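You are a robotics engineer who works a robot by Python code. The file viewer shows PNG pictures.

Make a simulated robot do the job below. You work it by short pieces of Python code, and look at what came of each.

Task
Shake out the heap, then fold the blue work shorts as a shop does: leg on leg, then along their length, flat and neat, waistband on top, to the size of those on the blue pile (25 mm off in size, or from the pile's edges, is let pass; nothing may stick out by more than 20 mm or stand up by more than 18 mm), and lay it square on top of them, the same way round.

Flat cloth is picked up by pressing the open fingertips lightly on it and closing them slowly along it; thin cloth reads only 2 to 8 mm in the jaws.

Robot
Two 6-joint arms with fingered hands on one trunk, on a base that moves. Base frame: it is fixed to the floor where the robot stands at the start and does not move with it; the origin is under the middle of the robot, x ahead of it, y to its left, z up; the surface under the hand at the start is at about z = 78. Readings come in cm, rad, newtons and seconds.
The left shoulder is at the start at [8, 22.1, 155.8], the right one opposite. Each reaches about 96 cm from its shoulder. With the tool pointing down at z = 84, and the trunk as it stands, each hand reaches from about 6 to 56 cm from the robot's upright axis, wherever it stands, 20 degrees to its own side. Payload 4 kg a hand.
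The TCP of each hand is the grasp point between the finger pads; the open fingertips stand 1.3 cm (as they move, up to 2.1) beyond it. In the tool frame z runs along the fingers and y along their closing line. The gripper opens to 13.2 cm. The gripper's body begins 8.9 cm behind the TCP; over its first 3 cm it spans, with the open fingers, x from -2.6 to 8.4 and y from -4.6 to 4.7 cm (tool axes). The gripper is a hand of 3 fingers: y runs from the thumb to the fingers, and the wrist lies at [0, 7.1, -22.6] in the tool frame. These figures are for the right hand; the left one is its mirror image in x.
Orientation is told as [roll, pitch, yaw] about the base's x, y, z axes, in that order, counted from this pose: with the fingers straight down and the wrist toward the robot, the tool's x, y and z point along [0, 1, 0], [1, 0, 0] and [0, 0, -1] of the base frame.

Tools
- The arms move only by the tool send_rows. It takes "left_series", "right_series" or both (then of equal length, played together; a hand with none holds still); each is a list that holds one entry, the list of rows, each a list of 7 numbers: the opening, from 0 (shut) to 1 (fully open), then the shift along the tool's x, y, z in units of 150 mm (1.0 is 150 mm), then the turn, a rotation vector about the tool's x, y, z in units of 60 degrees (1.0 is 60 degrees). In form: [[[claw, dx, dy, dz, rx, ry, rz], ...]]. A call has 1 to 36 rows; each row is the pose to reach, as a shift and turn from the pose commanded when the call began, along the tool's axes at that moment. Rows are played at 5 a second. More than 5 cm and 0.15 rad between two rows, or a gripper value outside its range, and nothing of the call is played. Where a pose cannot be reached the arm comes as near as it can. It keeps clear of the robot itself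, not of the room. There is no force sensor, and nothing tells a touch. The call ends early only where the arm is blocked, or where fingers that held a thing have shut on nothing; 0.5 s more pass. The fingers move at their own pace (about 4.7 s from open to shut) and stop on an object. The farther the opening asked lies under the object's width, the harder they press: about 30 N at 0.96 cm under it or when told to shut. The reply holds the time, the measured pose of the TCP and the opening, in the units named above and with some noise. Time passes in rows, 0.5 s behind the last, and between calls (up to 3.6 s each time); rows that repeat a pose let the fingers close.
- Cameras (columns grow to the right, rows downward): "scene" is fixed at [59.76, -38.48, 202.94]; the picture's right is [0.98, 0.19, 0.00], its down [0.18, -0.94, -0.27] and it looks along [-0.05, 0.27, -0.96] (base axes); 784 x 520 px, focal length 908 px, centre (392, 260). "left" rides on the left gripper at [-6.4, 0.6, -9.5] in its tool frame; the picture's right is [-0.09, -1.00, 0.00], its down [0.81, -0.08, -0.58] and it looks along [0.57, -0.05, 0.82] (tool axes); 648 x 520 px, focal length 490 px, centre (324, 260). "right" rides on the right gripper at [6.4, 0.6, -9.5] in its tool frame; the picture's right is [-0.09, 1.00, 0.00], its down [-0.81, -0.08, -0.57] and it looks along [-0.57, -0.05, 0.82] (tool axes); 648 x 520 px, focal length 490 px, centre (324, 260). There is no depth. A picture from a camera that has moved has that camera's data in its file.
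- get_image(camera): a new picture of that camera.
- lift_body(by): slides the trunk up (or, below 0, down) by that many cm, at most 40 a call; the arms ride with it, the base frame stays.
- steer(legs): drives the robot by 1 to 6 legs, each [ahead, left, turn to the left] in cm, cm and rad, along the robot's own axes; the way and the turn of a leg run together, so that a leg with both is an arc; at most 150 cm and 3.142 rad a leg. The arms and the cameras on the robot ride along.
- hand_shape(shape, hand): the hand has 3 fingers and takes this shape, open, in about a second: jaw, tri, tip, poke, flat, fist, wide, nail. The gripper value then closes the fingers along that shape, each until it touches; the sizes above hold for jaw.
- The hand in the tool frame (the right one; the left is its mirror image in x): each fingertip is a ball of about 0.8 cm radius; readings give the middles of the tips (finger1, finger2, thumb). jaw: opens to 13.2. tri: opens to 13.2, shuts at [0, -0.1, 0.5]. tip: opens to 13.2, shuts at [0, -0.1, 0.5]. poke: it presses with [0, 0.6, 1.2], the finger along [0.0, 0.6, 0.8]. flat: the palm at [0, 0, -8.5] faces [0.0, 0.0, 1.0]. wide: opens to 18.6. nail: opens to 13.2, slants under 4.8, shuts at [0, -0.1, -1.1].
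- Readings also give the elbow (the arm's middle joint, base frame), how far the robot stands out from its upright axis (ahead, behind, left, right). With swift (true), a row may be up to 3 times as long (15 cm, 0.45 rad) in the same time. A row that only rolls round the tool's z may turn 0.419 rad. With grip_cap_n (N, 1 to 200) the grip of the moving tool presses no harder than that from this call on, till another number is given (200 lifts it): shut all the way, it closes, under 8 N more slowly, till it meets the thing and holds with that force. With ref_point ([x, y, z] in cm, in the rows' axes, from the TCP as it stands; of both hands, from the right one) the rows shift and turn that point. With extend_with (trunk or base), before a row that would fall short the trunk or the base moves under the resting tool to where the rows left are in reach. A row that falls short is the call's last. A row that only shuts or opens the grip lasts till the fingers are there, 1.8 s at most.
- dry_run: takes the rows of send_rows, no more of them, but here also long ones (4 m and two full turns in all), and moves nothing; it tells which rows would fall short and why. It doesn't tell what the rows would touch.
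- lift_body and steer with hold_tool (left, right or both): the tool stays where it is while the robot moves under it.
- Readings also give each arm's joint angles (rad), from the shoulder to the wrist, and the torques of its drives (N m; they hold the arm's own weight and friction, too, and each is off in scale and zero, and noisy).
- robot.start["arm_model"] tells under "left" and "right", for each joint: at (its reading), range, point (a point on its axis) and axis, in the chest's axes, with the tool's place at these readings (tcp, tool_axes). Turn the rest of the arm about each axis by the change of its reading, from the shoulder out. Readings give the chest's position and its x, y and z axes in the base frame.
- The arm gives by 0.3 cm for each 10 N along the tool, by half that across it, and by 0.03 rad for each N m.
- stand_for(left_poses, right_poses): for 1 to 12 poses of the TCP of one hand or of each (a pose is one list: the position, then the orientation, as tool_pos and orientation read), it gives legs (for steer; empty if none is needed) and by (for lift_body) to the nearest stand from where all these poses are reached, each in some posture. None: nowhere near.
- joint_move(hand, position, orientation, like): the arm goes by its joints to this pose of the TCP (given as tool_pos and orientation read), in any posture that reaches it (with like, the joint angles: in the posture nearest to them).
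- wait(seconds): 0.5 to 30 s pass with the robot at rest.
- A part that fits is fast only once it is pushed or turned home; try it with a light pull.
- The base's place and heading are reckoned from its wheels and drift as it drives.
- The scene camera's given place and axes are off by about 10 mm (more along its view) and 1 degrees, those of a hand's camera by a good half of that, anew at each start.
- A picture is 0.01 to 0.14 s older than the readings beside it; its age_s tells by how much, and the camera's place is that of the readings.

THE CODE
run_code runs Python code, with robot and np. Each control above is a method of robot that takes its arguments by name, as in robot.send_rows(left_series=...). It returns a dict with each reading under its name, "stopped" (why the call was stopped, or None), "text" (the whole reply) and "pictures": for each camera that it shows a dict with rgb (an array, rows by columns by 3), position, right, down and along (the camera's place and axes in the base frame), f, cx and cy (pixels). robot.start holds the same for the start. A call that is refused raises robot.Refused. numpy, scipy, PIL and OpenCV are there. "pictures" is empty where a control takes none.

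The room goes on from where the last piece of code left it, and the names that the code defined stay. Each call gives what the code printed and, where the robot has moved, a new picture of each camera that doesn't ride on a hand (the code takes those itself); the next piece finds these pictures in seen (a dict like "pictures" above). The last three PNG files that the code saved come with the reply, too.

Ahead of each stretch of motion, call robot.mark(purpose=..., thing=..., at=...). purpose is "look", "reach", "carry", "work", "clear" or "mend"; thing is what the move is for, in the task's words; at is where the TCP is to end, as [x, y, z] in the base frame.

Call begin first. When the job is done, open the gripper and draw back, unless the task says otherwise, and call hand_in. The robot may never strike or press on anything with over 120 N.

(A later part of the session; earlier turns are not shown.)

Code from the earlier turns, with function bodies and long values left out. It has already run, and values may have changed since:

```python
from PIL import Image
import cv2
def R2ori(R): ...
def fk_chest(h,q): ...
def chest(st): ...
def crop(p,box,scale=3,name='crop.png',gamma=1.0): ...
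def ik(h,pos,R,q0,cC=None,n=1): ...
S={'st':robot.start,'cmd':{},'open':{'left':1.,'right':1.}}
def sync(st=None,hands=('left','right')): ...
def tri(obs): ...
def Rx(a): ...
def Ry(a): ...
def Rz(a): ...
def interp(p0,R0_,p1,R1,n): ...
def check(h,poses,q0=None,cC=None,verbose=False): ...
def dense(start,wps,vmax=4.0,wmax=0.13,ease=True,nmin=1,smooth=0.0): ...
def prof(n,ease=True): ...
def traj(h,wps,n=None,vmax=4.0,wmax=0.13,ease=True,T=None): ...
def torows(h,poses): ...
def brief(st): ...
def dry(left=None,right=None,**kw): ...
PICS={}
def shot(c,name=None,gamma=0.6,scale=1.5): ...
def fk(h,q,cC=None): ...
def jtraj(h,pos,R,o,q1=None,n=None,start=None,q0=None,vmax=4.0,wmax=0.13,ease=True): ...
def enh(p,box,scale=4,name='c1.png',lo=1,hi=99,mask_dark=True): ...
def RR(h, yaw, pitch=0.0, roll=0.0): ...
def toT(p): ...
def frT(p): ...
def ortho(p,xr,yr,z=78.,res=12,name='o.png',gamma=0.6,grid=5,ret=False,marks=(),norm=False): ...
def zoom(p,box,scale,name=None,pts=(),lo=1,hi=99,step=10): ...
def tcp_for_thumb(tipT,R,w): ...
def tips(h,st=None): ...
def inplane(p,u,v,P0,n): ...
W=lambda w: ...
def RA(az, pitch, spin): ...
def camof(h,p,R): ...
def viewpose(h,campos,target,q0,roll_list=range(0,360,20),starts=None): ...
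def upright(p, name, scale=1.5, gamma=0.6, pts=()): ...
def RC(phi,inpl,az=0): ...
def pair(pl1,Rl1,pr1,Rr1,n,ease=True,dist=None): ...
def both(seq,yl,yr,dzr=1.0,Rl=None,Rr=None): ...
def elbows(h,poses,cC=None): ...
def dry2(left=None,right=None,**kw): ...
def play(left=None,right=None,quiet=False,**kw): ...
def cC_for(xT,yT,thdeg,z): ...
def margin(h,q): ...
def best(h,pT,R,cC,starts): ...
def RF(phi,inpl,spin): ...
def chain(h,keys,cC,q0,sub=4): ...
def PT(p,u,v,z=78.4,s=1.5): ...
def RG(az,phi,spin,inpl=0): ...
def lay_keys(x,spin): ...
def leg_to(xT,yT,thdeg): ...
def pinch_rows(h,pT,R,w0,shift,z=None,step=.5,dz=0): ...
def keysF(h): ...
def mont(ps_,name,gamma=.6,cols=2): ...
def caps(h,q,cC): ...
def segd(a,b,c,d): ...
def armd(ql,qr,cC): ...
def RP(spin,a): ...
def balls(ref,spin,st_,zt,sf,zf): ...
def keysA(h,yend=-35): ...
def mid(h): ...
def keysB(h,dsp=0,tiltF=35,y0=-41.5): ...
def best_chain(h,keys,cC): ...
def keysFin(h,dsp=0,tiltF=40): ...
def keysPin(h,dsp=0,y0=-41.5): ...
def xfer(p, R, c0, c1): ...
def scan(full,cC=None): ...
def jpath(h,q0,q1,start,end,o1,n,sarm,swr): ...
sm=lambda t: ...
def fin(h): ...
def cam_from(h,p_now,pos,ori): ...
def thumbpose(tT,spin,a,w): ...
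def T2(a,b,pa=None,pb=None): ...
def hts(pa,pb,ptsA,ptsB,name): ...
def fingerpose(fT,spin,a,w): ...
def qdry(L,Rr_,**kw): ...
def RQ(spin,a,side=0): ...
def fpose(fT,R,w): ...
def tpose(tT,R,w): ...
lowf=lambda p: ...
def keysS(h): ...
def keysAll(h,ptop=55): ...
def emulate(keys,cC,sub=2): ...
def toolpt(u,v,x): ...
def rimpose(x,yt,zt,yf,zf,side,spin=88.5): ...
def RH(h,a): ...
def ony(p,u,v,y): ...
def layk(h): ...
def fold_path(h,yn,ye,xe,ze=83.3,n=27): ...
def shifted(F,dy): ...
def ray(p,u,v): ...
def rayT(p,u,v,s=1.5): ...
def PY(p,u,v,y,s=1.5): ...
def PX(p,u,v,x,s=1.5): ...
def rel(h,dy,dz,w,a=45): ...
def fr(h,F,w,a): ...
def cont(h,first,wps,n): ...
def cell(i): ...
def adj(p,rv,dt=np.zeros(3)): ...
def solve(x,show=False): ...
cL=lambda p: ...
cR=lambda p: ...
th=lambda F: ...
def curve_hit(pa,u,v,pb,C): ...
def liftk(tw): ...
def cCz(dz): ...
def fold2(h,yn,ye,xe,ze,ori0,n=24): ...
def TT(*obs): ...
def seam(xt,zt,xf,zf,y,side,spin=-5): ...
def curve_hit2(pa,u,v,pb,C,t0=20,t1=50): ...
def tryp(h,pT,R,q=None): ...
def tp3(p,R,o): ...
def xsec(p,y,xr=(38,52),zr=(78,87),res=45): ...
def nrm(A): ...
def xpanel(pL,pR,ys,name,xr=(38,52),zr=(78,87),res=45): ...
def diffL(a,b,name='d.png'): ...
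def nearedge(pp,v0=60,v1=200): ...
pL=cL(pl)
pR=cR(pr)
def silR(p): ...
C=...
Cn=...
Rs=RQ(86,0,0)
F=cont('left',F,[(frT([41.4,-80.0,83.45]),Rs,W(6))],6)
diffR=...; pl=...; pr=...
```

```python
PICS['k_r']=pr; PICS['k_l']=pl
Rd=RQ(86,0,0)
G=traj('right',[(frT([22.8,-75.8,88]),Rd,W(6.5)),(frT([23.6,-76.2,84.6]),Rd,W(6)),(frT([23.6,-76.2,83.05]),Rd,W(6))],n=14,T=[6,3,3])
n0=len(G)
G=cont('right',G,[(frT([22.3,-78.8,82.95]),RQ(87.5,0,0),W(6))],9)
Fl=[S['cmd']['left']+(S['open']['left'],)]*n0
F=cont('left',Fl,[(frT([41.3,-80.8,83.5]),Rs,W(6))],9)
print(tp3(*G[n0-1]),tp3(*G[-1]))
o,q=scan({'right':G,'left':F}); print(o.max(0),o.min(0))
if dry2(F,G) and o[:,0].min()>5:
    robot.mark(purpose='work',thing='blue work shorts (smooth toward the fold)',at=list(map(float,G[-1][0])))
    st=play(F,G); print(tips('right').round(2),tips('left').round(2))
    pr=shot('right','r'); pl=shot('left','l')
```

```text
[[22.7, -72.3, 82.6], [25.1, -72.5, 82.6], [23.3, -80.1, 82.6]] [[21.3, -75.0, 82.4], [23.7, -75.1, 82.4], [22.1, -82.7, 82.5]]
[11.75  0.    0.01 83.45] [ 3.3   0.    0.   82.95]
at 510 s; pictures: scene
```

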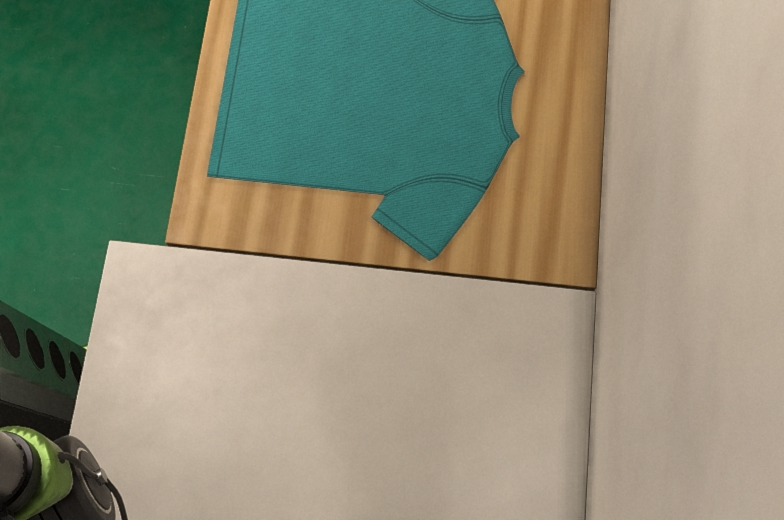

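```python
for sd in (-6,-10,-14):
    Rd=RQ(86,0,sd)
    G=traj('right',[(frT([22.3,-75.8,88]),Rd,W(6.5)),(frT([23.3,-76.2,84.6]),Rd,W(6)),(frT([23.3,-76.2,83.15]),Rd,W(6))],n=14,T=[6,3,3])
    G=cont('right',G,[(frT([22.1,-78.8,83.05]),RQ(87.5,0,sd),W(6))],9)
    o,q=scan({'right':G,'left':F}); print(sd,o.max(0).round(2),o.min(0).round(2),tp3(*G[-1]))
```

```text
-6 [11.82  0.    0.02 83.45] [ 5.43  0.    0.   83.05] [[21.1, -75.0, 82.4], [23.5, -75.1, 82.7], [22.0, -82.7, 82.6]]
-10 [11.85  0.    0.03 83.45] [ 6.71  0.    0.   83.05] [[21.2, -75.0, 82.3], [23.5, -75.1, 82.8], [22.0, -82.7, 82.6]]
-14 [11.89  0.    0.04 83.45] [ 7.86  0.    0.   83.05] [[21.2, -75.0, 82.3], [23.5, -75.1, 82.9], [22.0, -82.7, 82.6]]
at 510 s; pictures: none, as the robot has not moved
```

```python
sd=-6; Rd=RQ(86,0,sd)
G=traj('right',[(frT([22.5,-75.8,88]),Rd,W(6.5)),(frT([23.4,-76.2,84.6]),Rd,W(6)),(frT([23.4,-76.2,83.15]),Rd,W(6))],n=14,T=[6,3,3])
G=cont('right',G,[(frT([22.2,-78.6,83.05]),RQ(87.5,0,sd),W(6))],9)
o,q=scan({'right':G,'left':F}); print(o.min(0))
if dry2(F,G) and o[:,0].min()>5:
    robot.mark(purpose='work',thing='blue work shorts (smooth toward the fold)',at=list(map(float,G[-1][0])))
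    st=play(F,G); print(tips('right').round(2),tips('left').round(2))
    pr=shot('right','r'); pl=shot('left','l')
```

```text
[ 5.34  0.    0.   83.05]
t 514.9 stopped None base [-0.62, -39.94, -1.064] chest z 150.09
  left [47.5, -77.21, 83.73] [-0.002, -0.005, 1.578] w 5.98 q [ 0.12  0.13  0.    1.35  0.48 -0.94  2.34]
  right [28.46, -76.47, 83.32] [-0.113, 0.005, 1.609] w 5.98 q [-0.78  0.16  0.    1.29 -0.69 -1.19 -1.66]
[[ 21.43 -74.71  82.74]
 [ 23.76 -74.72  82.93]
 [ 22.28 -82.4   82.91]] [[ 42.8  -76.95  83.19]
 [ 40.4  -76.68  83.31]
 [ 41.05 -84.56  83.2 ]]
at 515 s; pictures: scene, r.png, l.png
```

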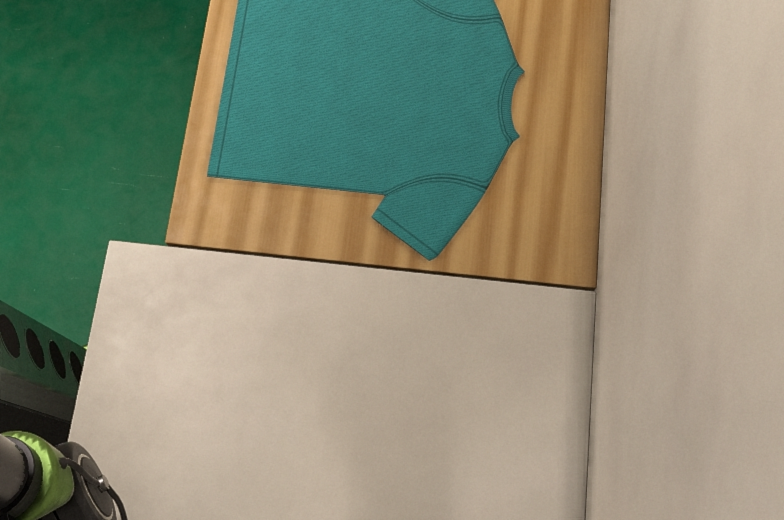

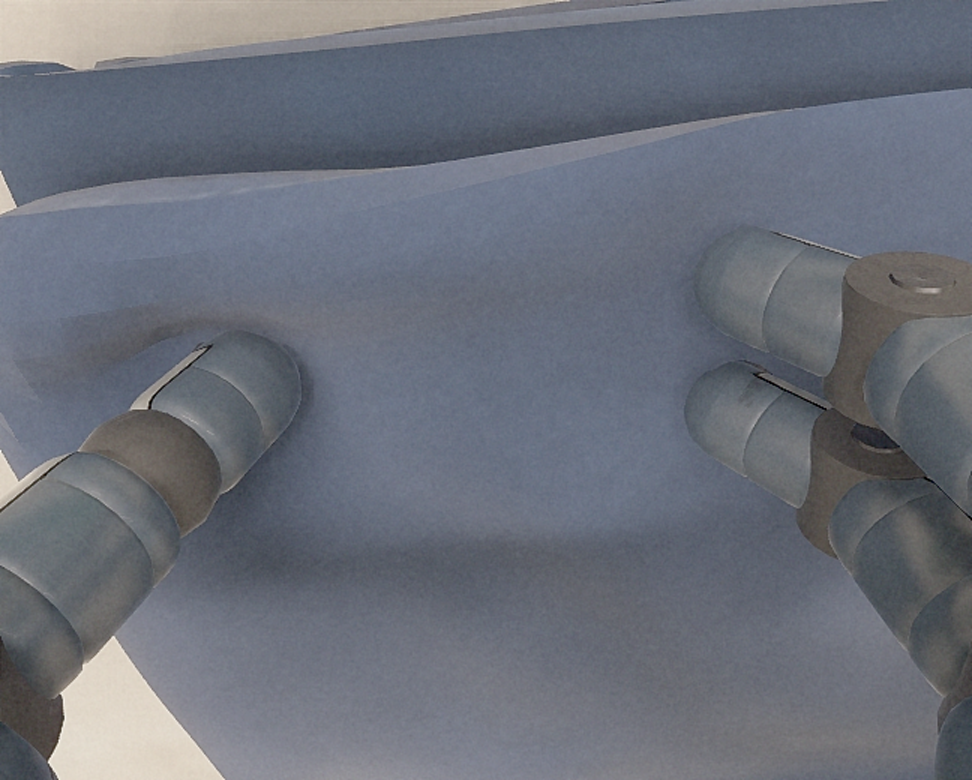

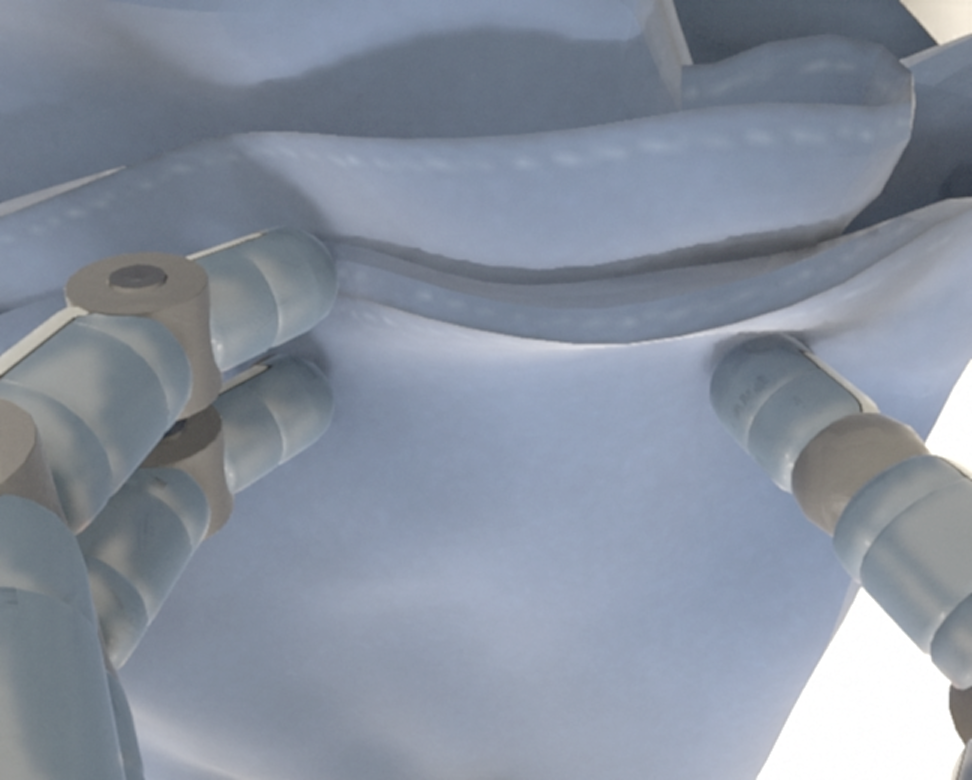

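```python
G=traj('right',[(frT([22.1,-78.6,86]),RQ(87.5,0,sd),W(6.3)),(frT([18.5,-73,103.5]),RQ(88.5,0,0),1.0)],n=14,T=[3,9])
F=traj('left',[(frT([41.5,-80.8,87]),Rs,W(6.3)),(frT([53,-76,92]),RQ(88,0,18),1.0)],n=14,T=[3,9])
o,q=scan({'right':G,'left':F}); print(o.max(0),o.min(0))
if dry2(F,G) and o[:,0].min()>4.5:
    robot.mark(purpose='clear',thing='blue work shorts',at=list(map(float,G[-1][0])))
    st=play(F,G)
    pr=shot('right','r'); pl=shot('left','l'); PICS['m_r']=pr; PICS['m_l']=pl
    diffR(PICS['j_r'],pr)
```

```text
[12.33  0.    0.03 92.  ] [ 7.64  0.    0.   83.43]
t 518.8 stopped None base [-0.62, -39.94, -1.064] chest z 150.09
  left [58.77, -71.6, 91.99] [0.309, 0.004, 1.613] w 13.2 q [ 0.48  0.36  0.    1.25  0.73 -1.4   2.26]
  right [24.14, -71.31, 103.52] [0.0, 0.0, 1.621] w 13.2 q [-0.9   0.12  0.    1.95 -0.7  -1.82 -2.05]
at 519 s; pictures: scene, r.png, l.png, d.png
```

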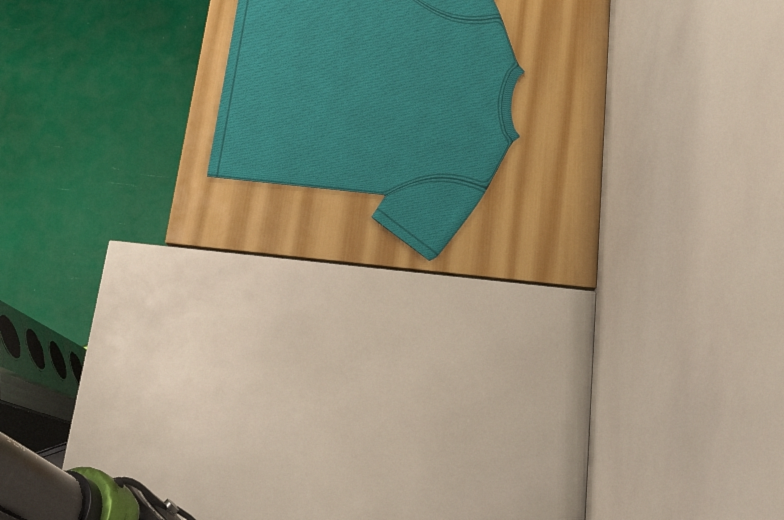

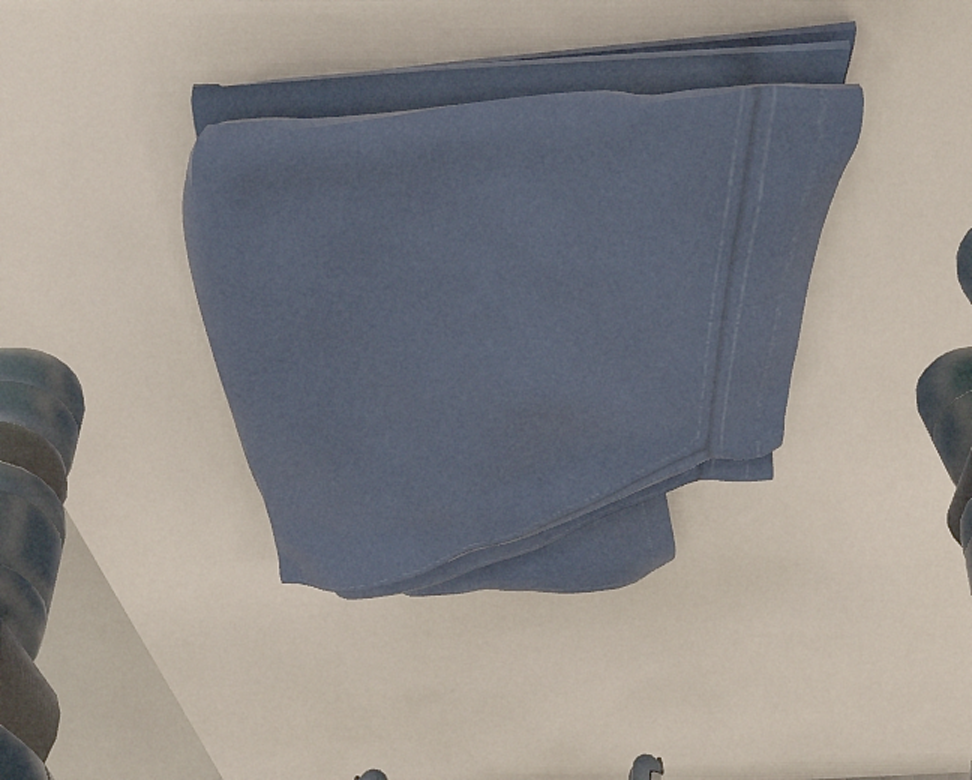

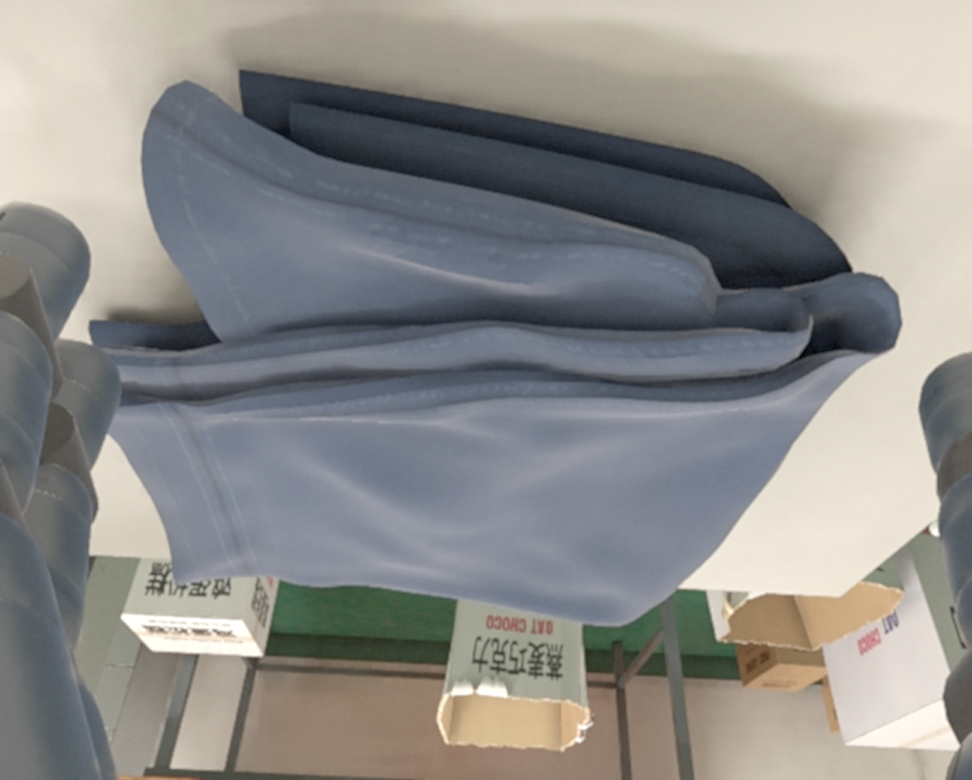

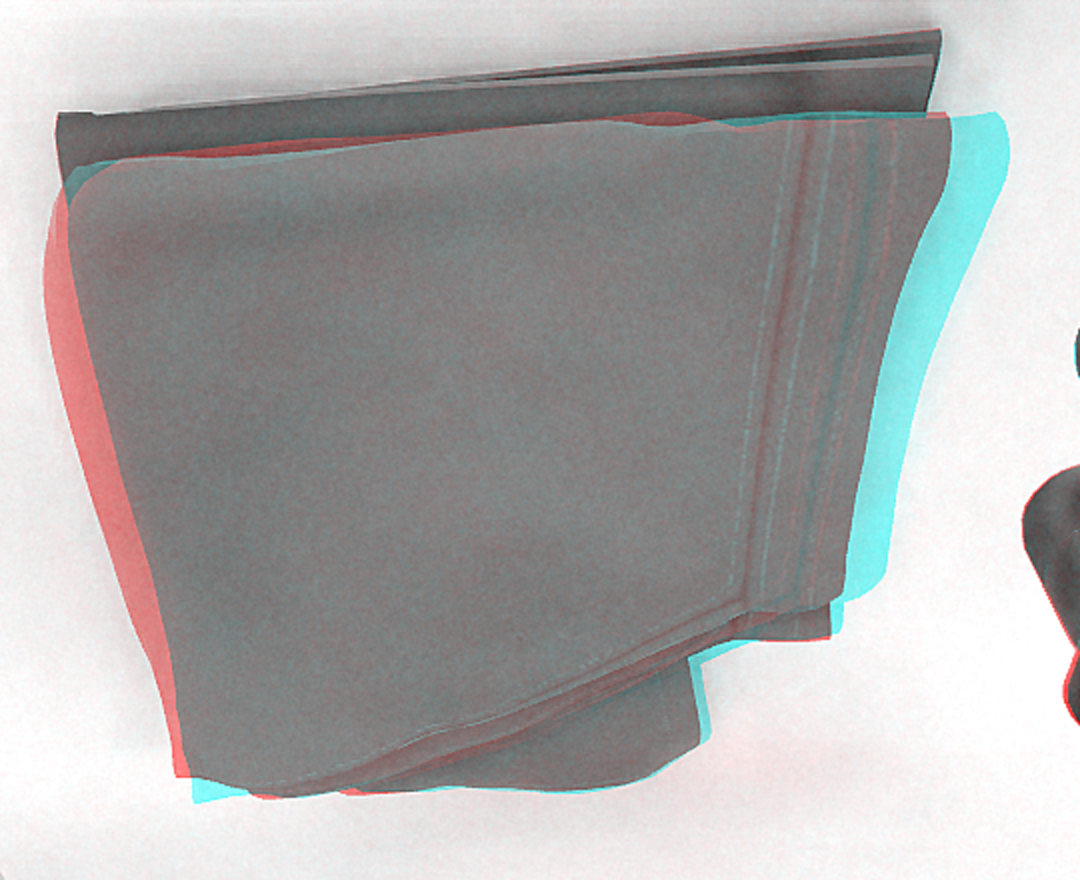

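```python
pL=cL(pl); pR=cR(pr)
zoom(pr,(170,280,530,410),3.4,'z.png')
C=np.array([(278,545),(282,583),(300,584),(330,591),(360,589),(400,578),(440,561),(480,548),(520,536),(560,518),(600,499),(650,472),(700,450),(712,457),(750,456),(783,447)])/1.5
for u,v in [(902,325),(893,347),(855,353),(820,366),(770,388),(720,397),(650,398),(560,396),(470,398),(400,408),(300,416),(230,413),(180,405)]:
    print('outer',(u,v),curve_hit2(pL,u/1.5,v/1.5,pR,C,12,45))
Cn=np.array([(192,150),(205,127),(240,120),(320,118),(400,110),(500,98),(600,90),(650,95),(740,86),(860,85)])/1.5
for u,v in [(660,608),(620,624),(580,623),(520,610),(440,594),(360,585),(300,584),(245,575),(175,584)]:
    print('near',(u,v),curve_hit2(pL,u/1.5,v/1.5,pR,Cn,25,60))
Cr=np.array([(860,85),(864,110),(856,150),(830,205),(810,270),(797,350),(786,410),(783,447)])/1.5
for u,v in [(175,582),(170,545),(155,505),(135,470),(112,438)]:
    print('rim',(u,v),curve_hit2(pL,u/1.5,v/1.5,pR,Cr,20,60))
print('rim corner',TT(('R',pr,861/1.5,86/1.5),('L',pl,175/1.5,584/1.5)))
print('nose',[PT(pR,u,v,83).round(1).tolist() for u,v in [(192,150),(182,205),(195,290),(225,390),(262,490),(278,545),(282,583)]])
print('pile near', [PT(pR,u,v,80.5).round(1).tolist() for u,v in [(192,86),(500,68),(853,42)]])
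xpanel(pL,pR,(-72,-76,-80,-84),'x.png')
ortho(pR,(14,54),(-94,-52),z=83,res=20,name='o.png')
```

```text
outer (902, 325) (0.1, array([ 45.1, -88.8,  82.7]))
outer (893, 347) (0.1, array([ 44.7, -88.6,  83.3]))
outer (855, 353) (0.1, array([ 44.8, -87.1,  83.8]))
outer (820, 366) (0.2, array([ 44.7, -85.9,  84.4]))
outer (770, 388) (0.0, array([ 44.2, -84.4,  85. ]))
outer (720, 397) (0.4, array([ 43.9, -82.9,  85.2]))
outer (650, 398) (0.2, array([ 43.4, -80.9,  85. ]))
outer (560, 396) (0.4, array([ 42.7, -78.1,  84.6]))
outer (470, 398) (0.1, array([ 41.9, -75.1,  84.4]))
outer (400, 408) (0.1, array([ 41. , -72.7,  84.3]))
outer (300, 416) (0.4, array([ 39.4, -68.9,  83.8]))
outer (230, 413) (0.3, array([ 38.4, -65.9,  83.2]))
outer (180, 405) (0.1, array([ 38.2, -63.8,  82.9]))
near (660, 608) (21.9, array([ 20.2, -86.9,  82.8]))
near (620, 624) (0.3, array([ 19.1, -84.7,  83.5]))
near (580, 623) (0.9, array([ 18.8, -82.4,  83.5]))
near (520, 610) (0.4, array([ 19.1, -78.7,  83. ]))
near (440, 594) (1.0, array([ 19.3, -73.9,  82.4]))
near (360, 585) (1.0, array([ 19.4, -69.1,  82.2]))
near (300, 584) (0.8, array([ 19.8, -65.6,  82.5]))
near (245, 575) (1.0, array([ 20. , -62.3,  82.2]))
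near (175, 584) (9.8, array([ 20.4, -58.6,  83.2]))
rim (175, 582) (0.1, array([ 25.3, -60.5,  84.9]))
rim (170, 545) (0.1, array([ 21.5, -58. ,  81.3]))
rim (155, 505) (0.1, array([ 23.4, -57.3,  79.8]))
rim (135, 470) (0.3, array([ 31.5, -59.6,  82.1]))
rim (112, 438) (0.2, array([ 34.9, -59.8,  82.5]))
rim corner (array([ 20.3, -58.8,  83.1]), array([ 4.,  1.,  3., -1.]))
nose [[19.7, -85.4, 83.0], [21.9, -86.6, 83.0], [25.8, -87.4, 83.0], [31.3, -87.8, 83.0], [38.0, -87.9, 83.0], [42.2, -88.2, 83.0], [45.5, -88.8, 83.0]]
pile near [[17.8, -85.6, 80.5], [18.5, -72.7, 80.5], [19.2, -58.5, 80.5]]
at 519 s; pictures: z.png, x.png, o.png
```

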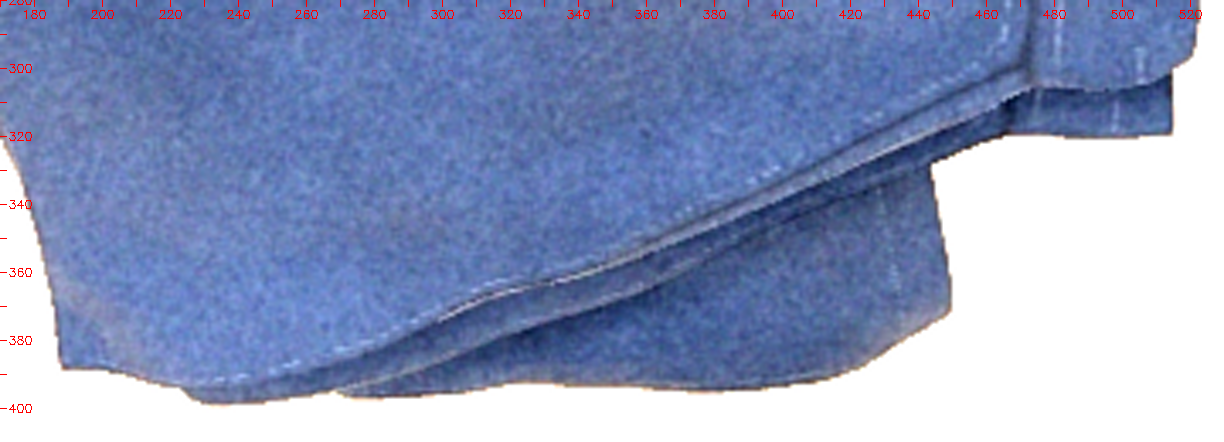

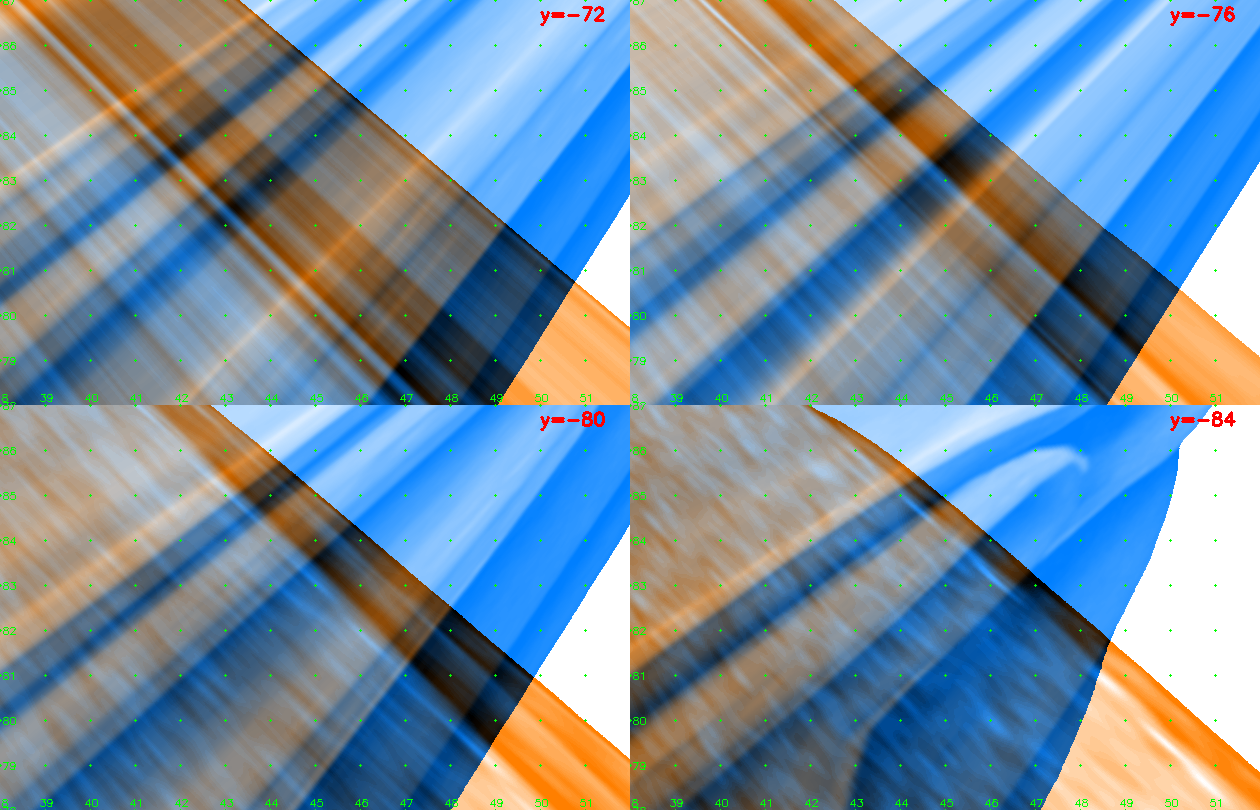

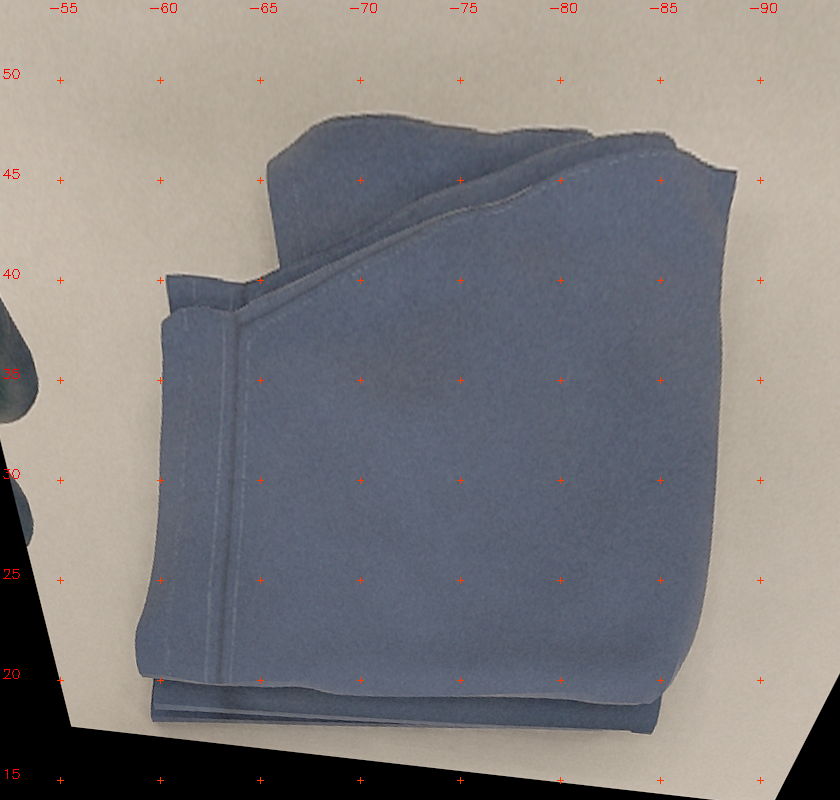

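```python
Ch=np.array([(665,493),(670,520),(675,545),(676,560),(677,600)])/1.5
for u,v in [(220,340),(195,295),(165,250),(148,205),(141,160),(147,120),(165,92),(187,80)]:
    print('hem',(u,v),curve_hit2(pL,u/1.5,v/1.5,pR,Ch,12,45),[PT(pL,u,v,z).round(1).tolist()[:2] for z in (79.5,80.5,81.5)])
print('pile far edge',[PT(pL,u,v,79.7).round(1).tolist()[:2] for u,v in [(290,104),(400,124),(500,146),(600,166),(700,188),(790,209),(830,240),(851,272)]])
Cw=np.array([(757,87),(742,200),(727,300),(716,400),(712,455)])/1.5
for u,v in [(250,570),(235,520),(215,475),(195,440),(178,408)]:
    print('waist seam',(u,v),curve_hit2(pL,u/1.5,v/1.5,pR,Cw,20,60))
a=zoom(pl,(40,30,620,320),2.1); Image.fromarray(a[::-1,::-1]).save('z.png')
```

```text
hem (220, 340) (1.4, array([ 41.4, -65.9,  82.1])) [[38.3, -64.5], [39.5, -65.1], [40.7, -65.6]]
hem (195, 295) (0.2, array([ 43.4, -65.5,  81.8])) [[40.9, -64.2], [42.0, -64.7], [43.1, -65.3]]
hem (165, 250) (0.0, array([ 45.6, -65.1,  82. ])) [[43.2, -63.7], [44.2, -64.3], [45.1, -64.9]]
hem (148, 205) (0.1, array([ 47. , -64.9,  81.6])) [[45.2, -63.7], [46.1, -64.3], [46.9, -64.9]]
hem (141, 160) (0.0, array([ 47.9, -64.7,  80.6])) [[47.1, -64.1], [47.8, -64.6], [48.6, -65.2]]
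hem (147, 120) (0.1, array([ 48.3, -64.5,  79.1])) [[48.6, -64.7], [49.2, -65.3], [49.9, -65.8]]
hem (165, 92) (0.1, array([ 48.1, -64.4,  77.2])) [[49.6, -65.6], [50.2, -66.1], [50.8, -66.6]]
hem (187, 80) (1.6, array([ 47.6, -64.6,  75.6])) [[50.0, -66.4], [50.6, -66.8], [51.2, -67.3]]
pile far edge [[49.6, -69.3], [49.1, -72.5], [48.6, -75.6], [48.1, -78.7], [47.6, -82.0], [47.0, -85.1], [45.8, -86.9], [44.5, -88.2]]
waist seam (250, 570) (0.2, array([ 20.7, -62.7,  82.2]))
waist seam (235, 520) (0.1, array([ 25.3, -62.7,  81.3]))
waist seam (215, 475) (0.1, array([ 31.1, -63.2,  81.9]))
waist seam (195, 440) (0.2, array([ 35.2, -63.5,  82.5]))
waist seam (178, 408) (0.2, array([ 37.7, -63.5,  82.6]))
at 519 s; pictures: z.png
```

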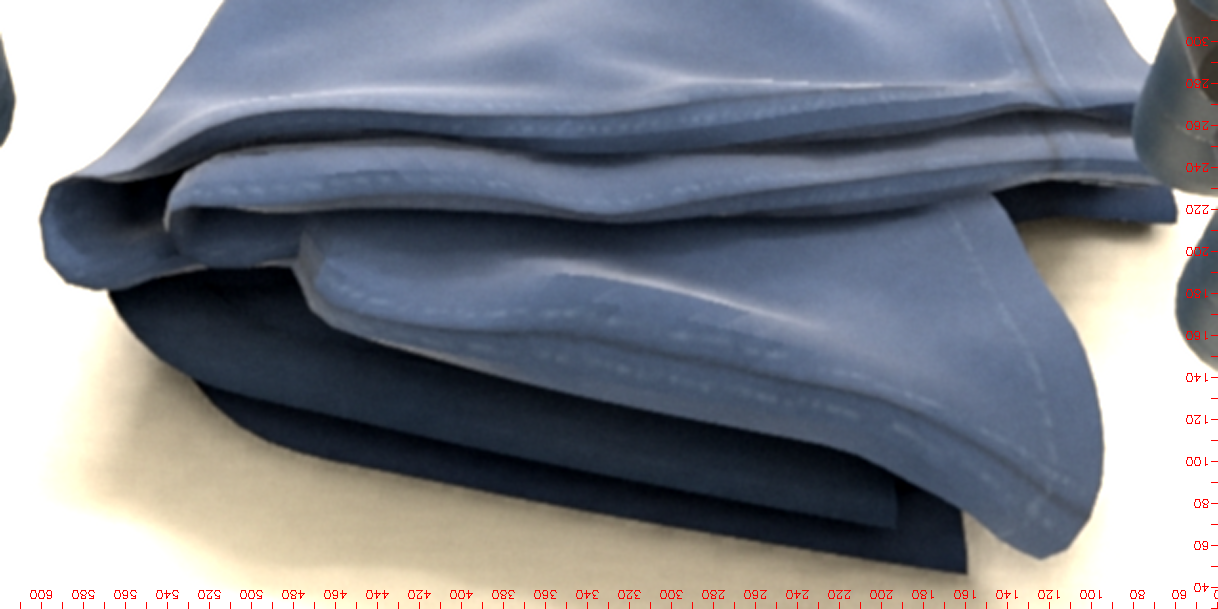

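```python
Rf=RQ(86,12,0); wf=9
def f1pose(fT,R,w): return (frT(fT)-R@np.array([1.2,w/2+.8,.5]),R,W(w))
F=traj('left',[f1pose([47.5,-74.6,87],RQ(86,10,5),9.5),f1pose([47.1,-75.0,83.6],Rf,wf),f1pose([47.1,-75.0,82.25],Rf,wf)],n=12,T=[4,3,3])
print(tp3(*F[-1]))
o,q=scan({'left':F,'right':[S['cmd']['right']+(S['open']['right'],)]*len(F)}); print(o.max(0),o.min(0))
if dry2(F,None):
    robot.mark(purpose='mend',thing='blue work shorts (draw the leg corner back onto the pile)',at=list(map(float,F[-1][0])))
    st=play(F,None); print(tips('left').round(2), (np.array(st['left_tool_pos'])-F[-1][0]).round(2))
    pr=shot('right','r'); pl=shot('left','l'); PICS['n_r']=pr; PICS['n_l']=pl
```

```text
[[47.1, -75.0, 82.2], [49.5, -75.2, 82.2], [47.6, -85.5, 84.6]]
[13.11  0.    0.07 91.65] [12.06  0.    0.   83.84]
t 521.4 stopped None base [-0.62, -39.94, -1.064] chest z 150.09
  left [54.03, -76.2, 83.95] [0.002, 0.209, 1.578] w 8.99 q [ 0.32  0.14  0.    1.28  0.83 -0.9   1.96]
  right [24.14, -71.3, 103.5] [0.0, 0.0, 1.62] w 13.2 q [-0.9   0.12  0.    1.94 -0.7  -1.82 -2.05]
[[ 49.57 -75.2   82.34]
 [ 47.04 -74.98  82.29]
 [ 47.57 -85.55  84.74]] [-0.01 -0.03  0.11]
at 521 s; pictures: scene, r.png, l.png
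```

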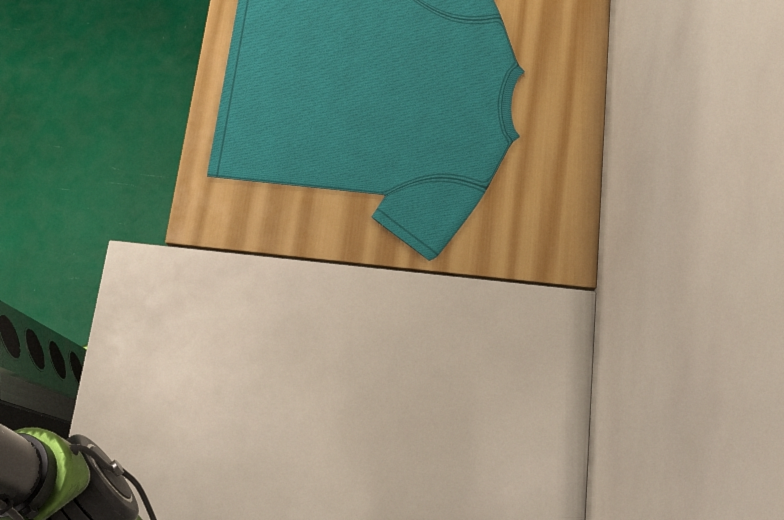

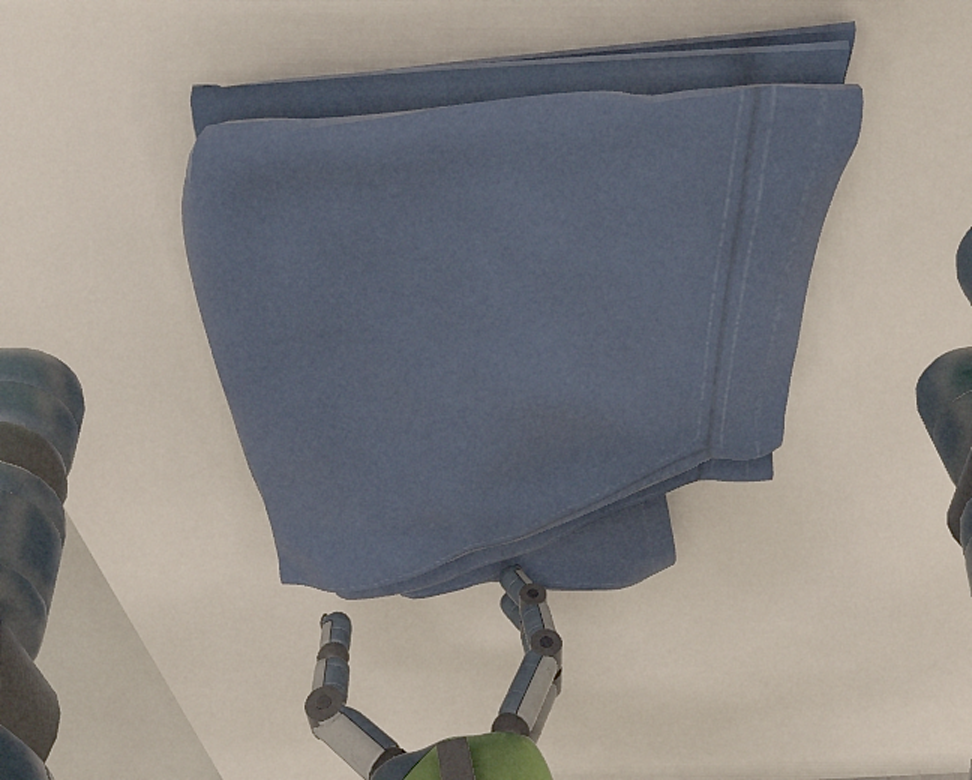

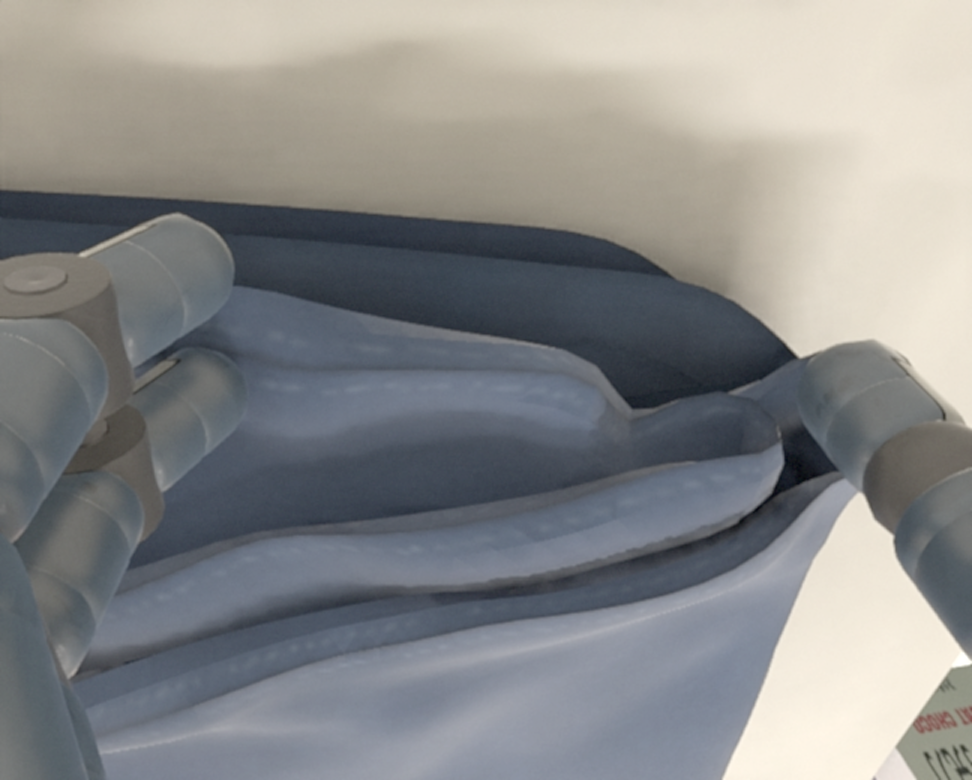

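```python
F=traj('left',[f1pose([46.7,-77.0,82.15],Rf,wf)],n=7)
st=play(F,None); print(tips('left').round(2), (np.array(st['left_tool_pos'])-F[-1][0]).round(2))
pr=shot('right','r'); pl=shot('left','l'); diffR(PICS['n_r'],pr)
```

```text
t 523.4 stopped None base [-0.62, -39.94, -1.064] chest z 150.09
  left [53.83, -78.11, 83.85] [0.002, 0.201, 1.576] w 8.99 q [ 0.28  0.18  0.    1.23  0.82 -0.87  1.98]
  right [24.13, -71.28, 103.5] [0.0, 0.0, 1.62] w 13.2 q [-0.9   0.12  0.    1.94 -0.7  -1.82 -2.05]
[[ 49.24 -77.08  82.28]
 [ 46.69 -76.78  82.24]
 [ 47.21 -87.44  84.6 ]] [0.03 0.09 0.11]
at 523 s; pictures: scene, r.png, l.png, d.png
```

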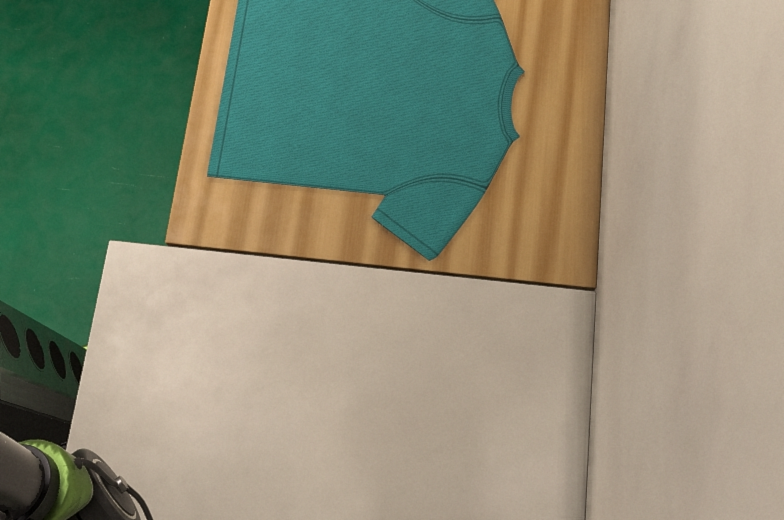

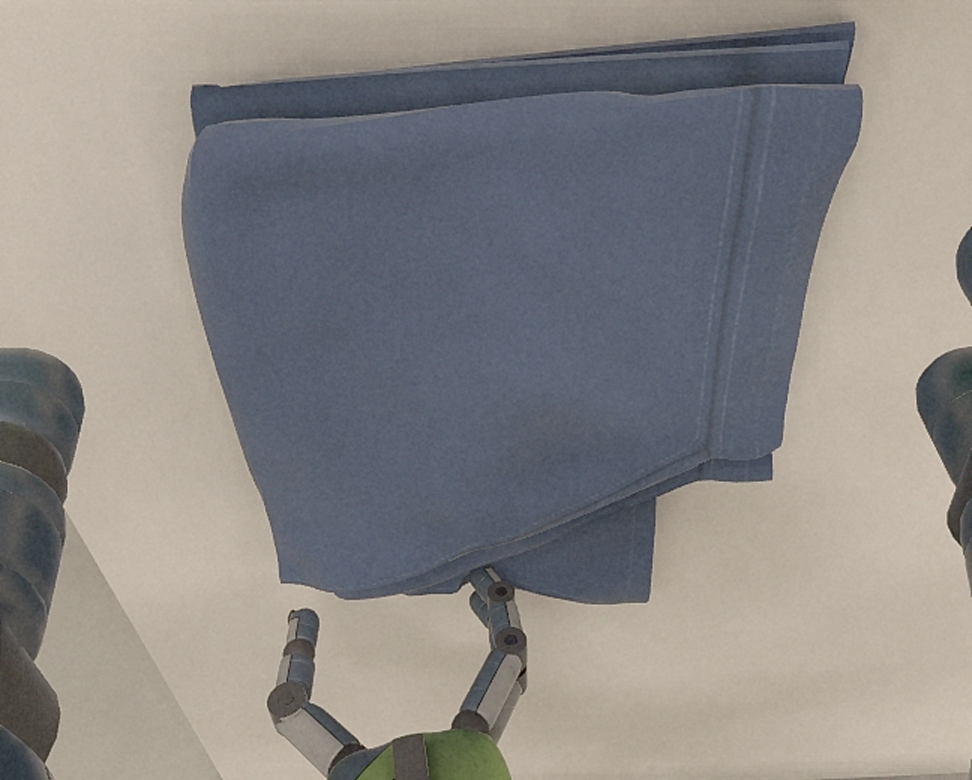

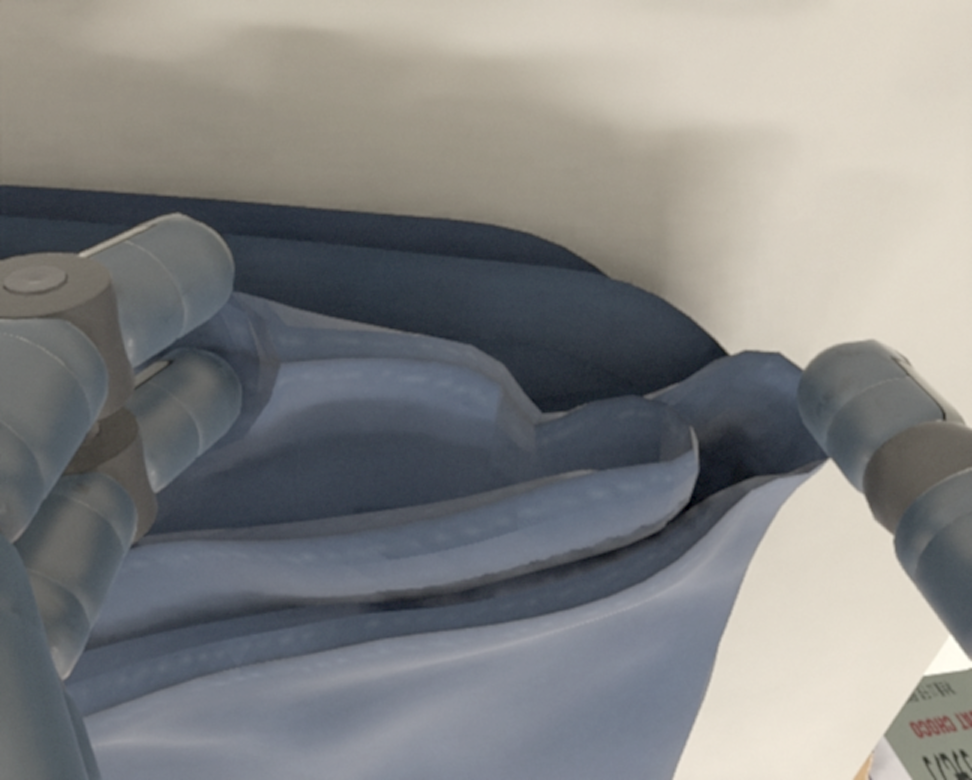

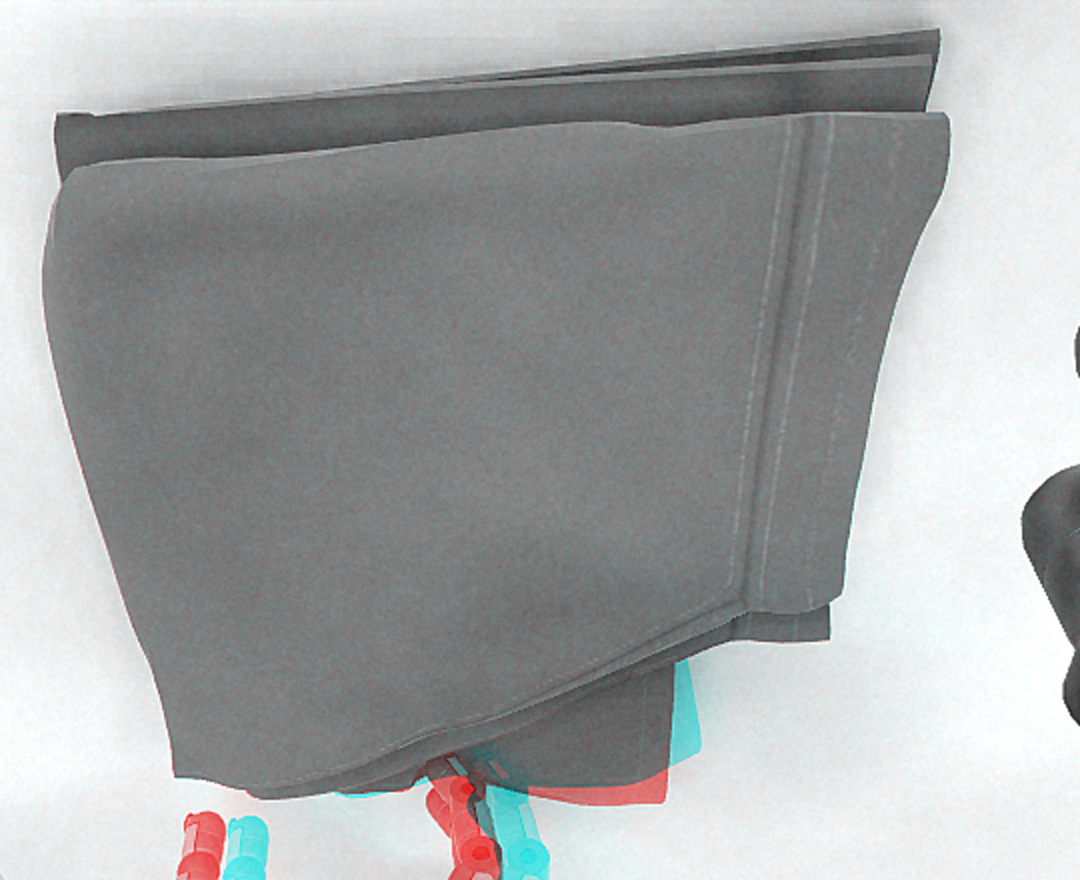

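```python
print([PT(cR(pr),650,601,z).round(1) for z in (81.5,82,82.5)])
F=traj('left',[f1pose([46.6,-77.6,82.2],Rf,wf)],n=3,ease=False)
F=cont('left',F,[f1pose([46.8,-77.6,84.5],Rf,wf),(frT([48.5,-82,88.5]),RQ(86,4,8),W(7))],8)
if dry2(F,None):
    st=play(F,None)
    pr=shot('right','r'); pl=shot('left','l'); diffR(PICS['m_r'],pr); PICS['o_r']=pr; PICS['o_l']=pl
```

```text
[array([ 51.3, -66.4,  81.5]), array([ 50.7, -66.5,  82. ]), array([ 50.1, -66.6,  82.5])]
t 526.1 stopped None base [-0.62, -39.94, -1.064] chest z 150.09
  left [54.77, -77.96, 88.55] [0.14, 0.07, 1.58] w 6.96 q [ 0.3   0.28  0.    1.26  0.69 -1.13  2.22]
  right [24.16, -71.3, 103.49] [0.0, 0.0, 1.62] w 13.2 q [-0.9   0.12  0.    1.94 -0.71 -1.82 -2.05]
at 526 s; pictures: scene, r.png, l.png, d.png
```

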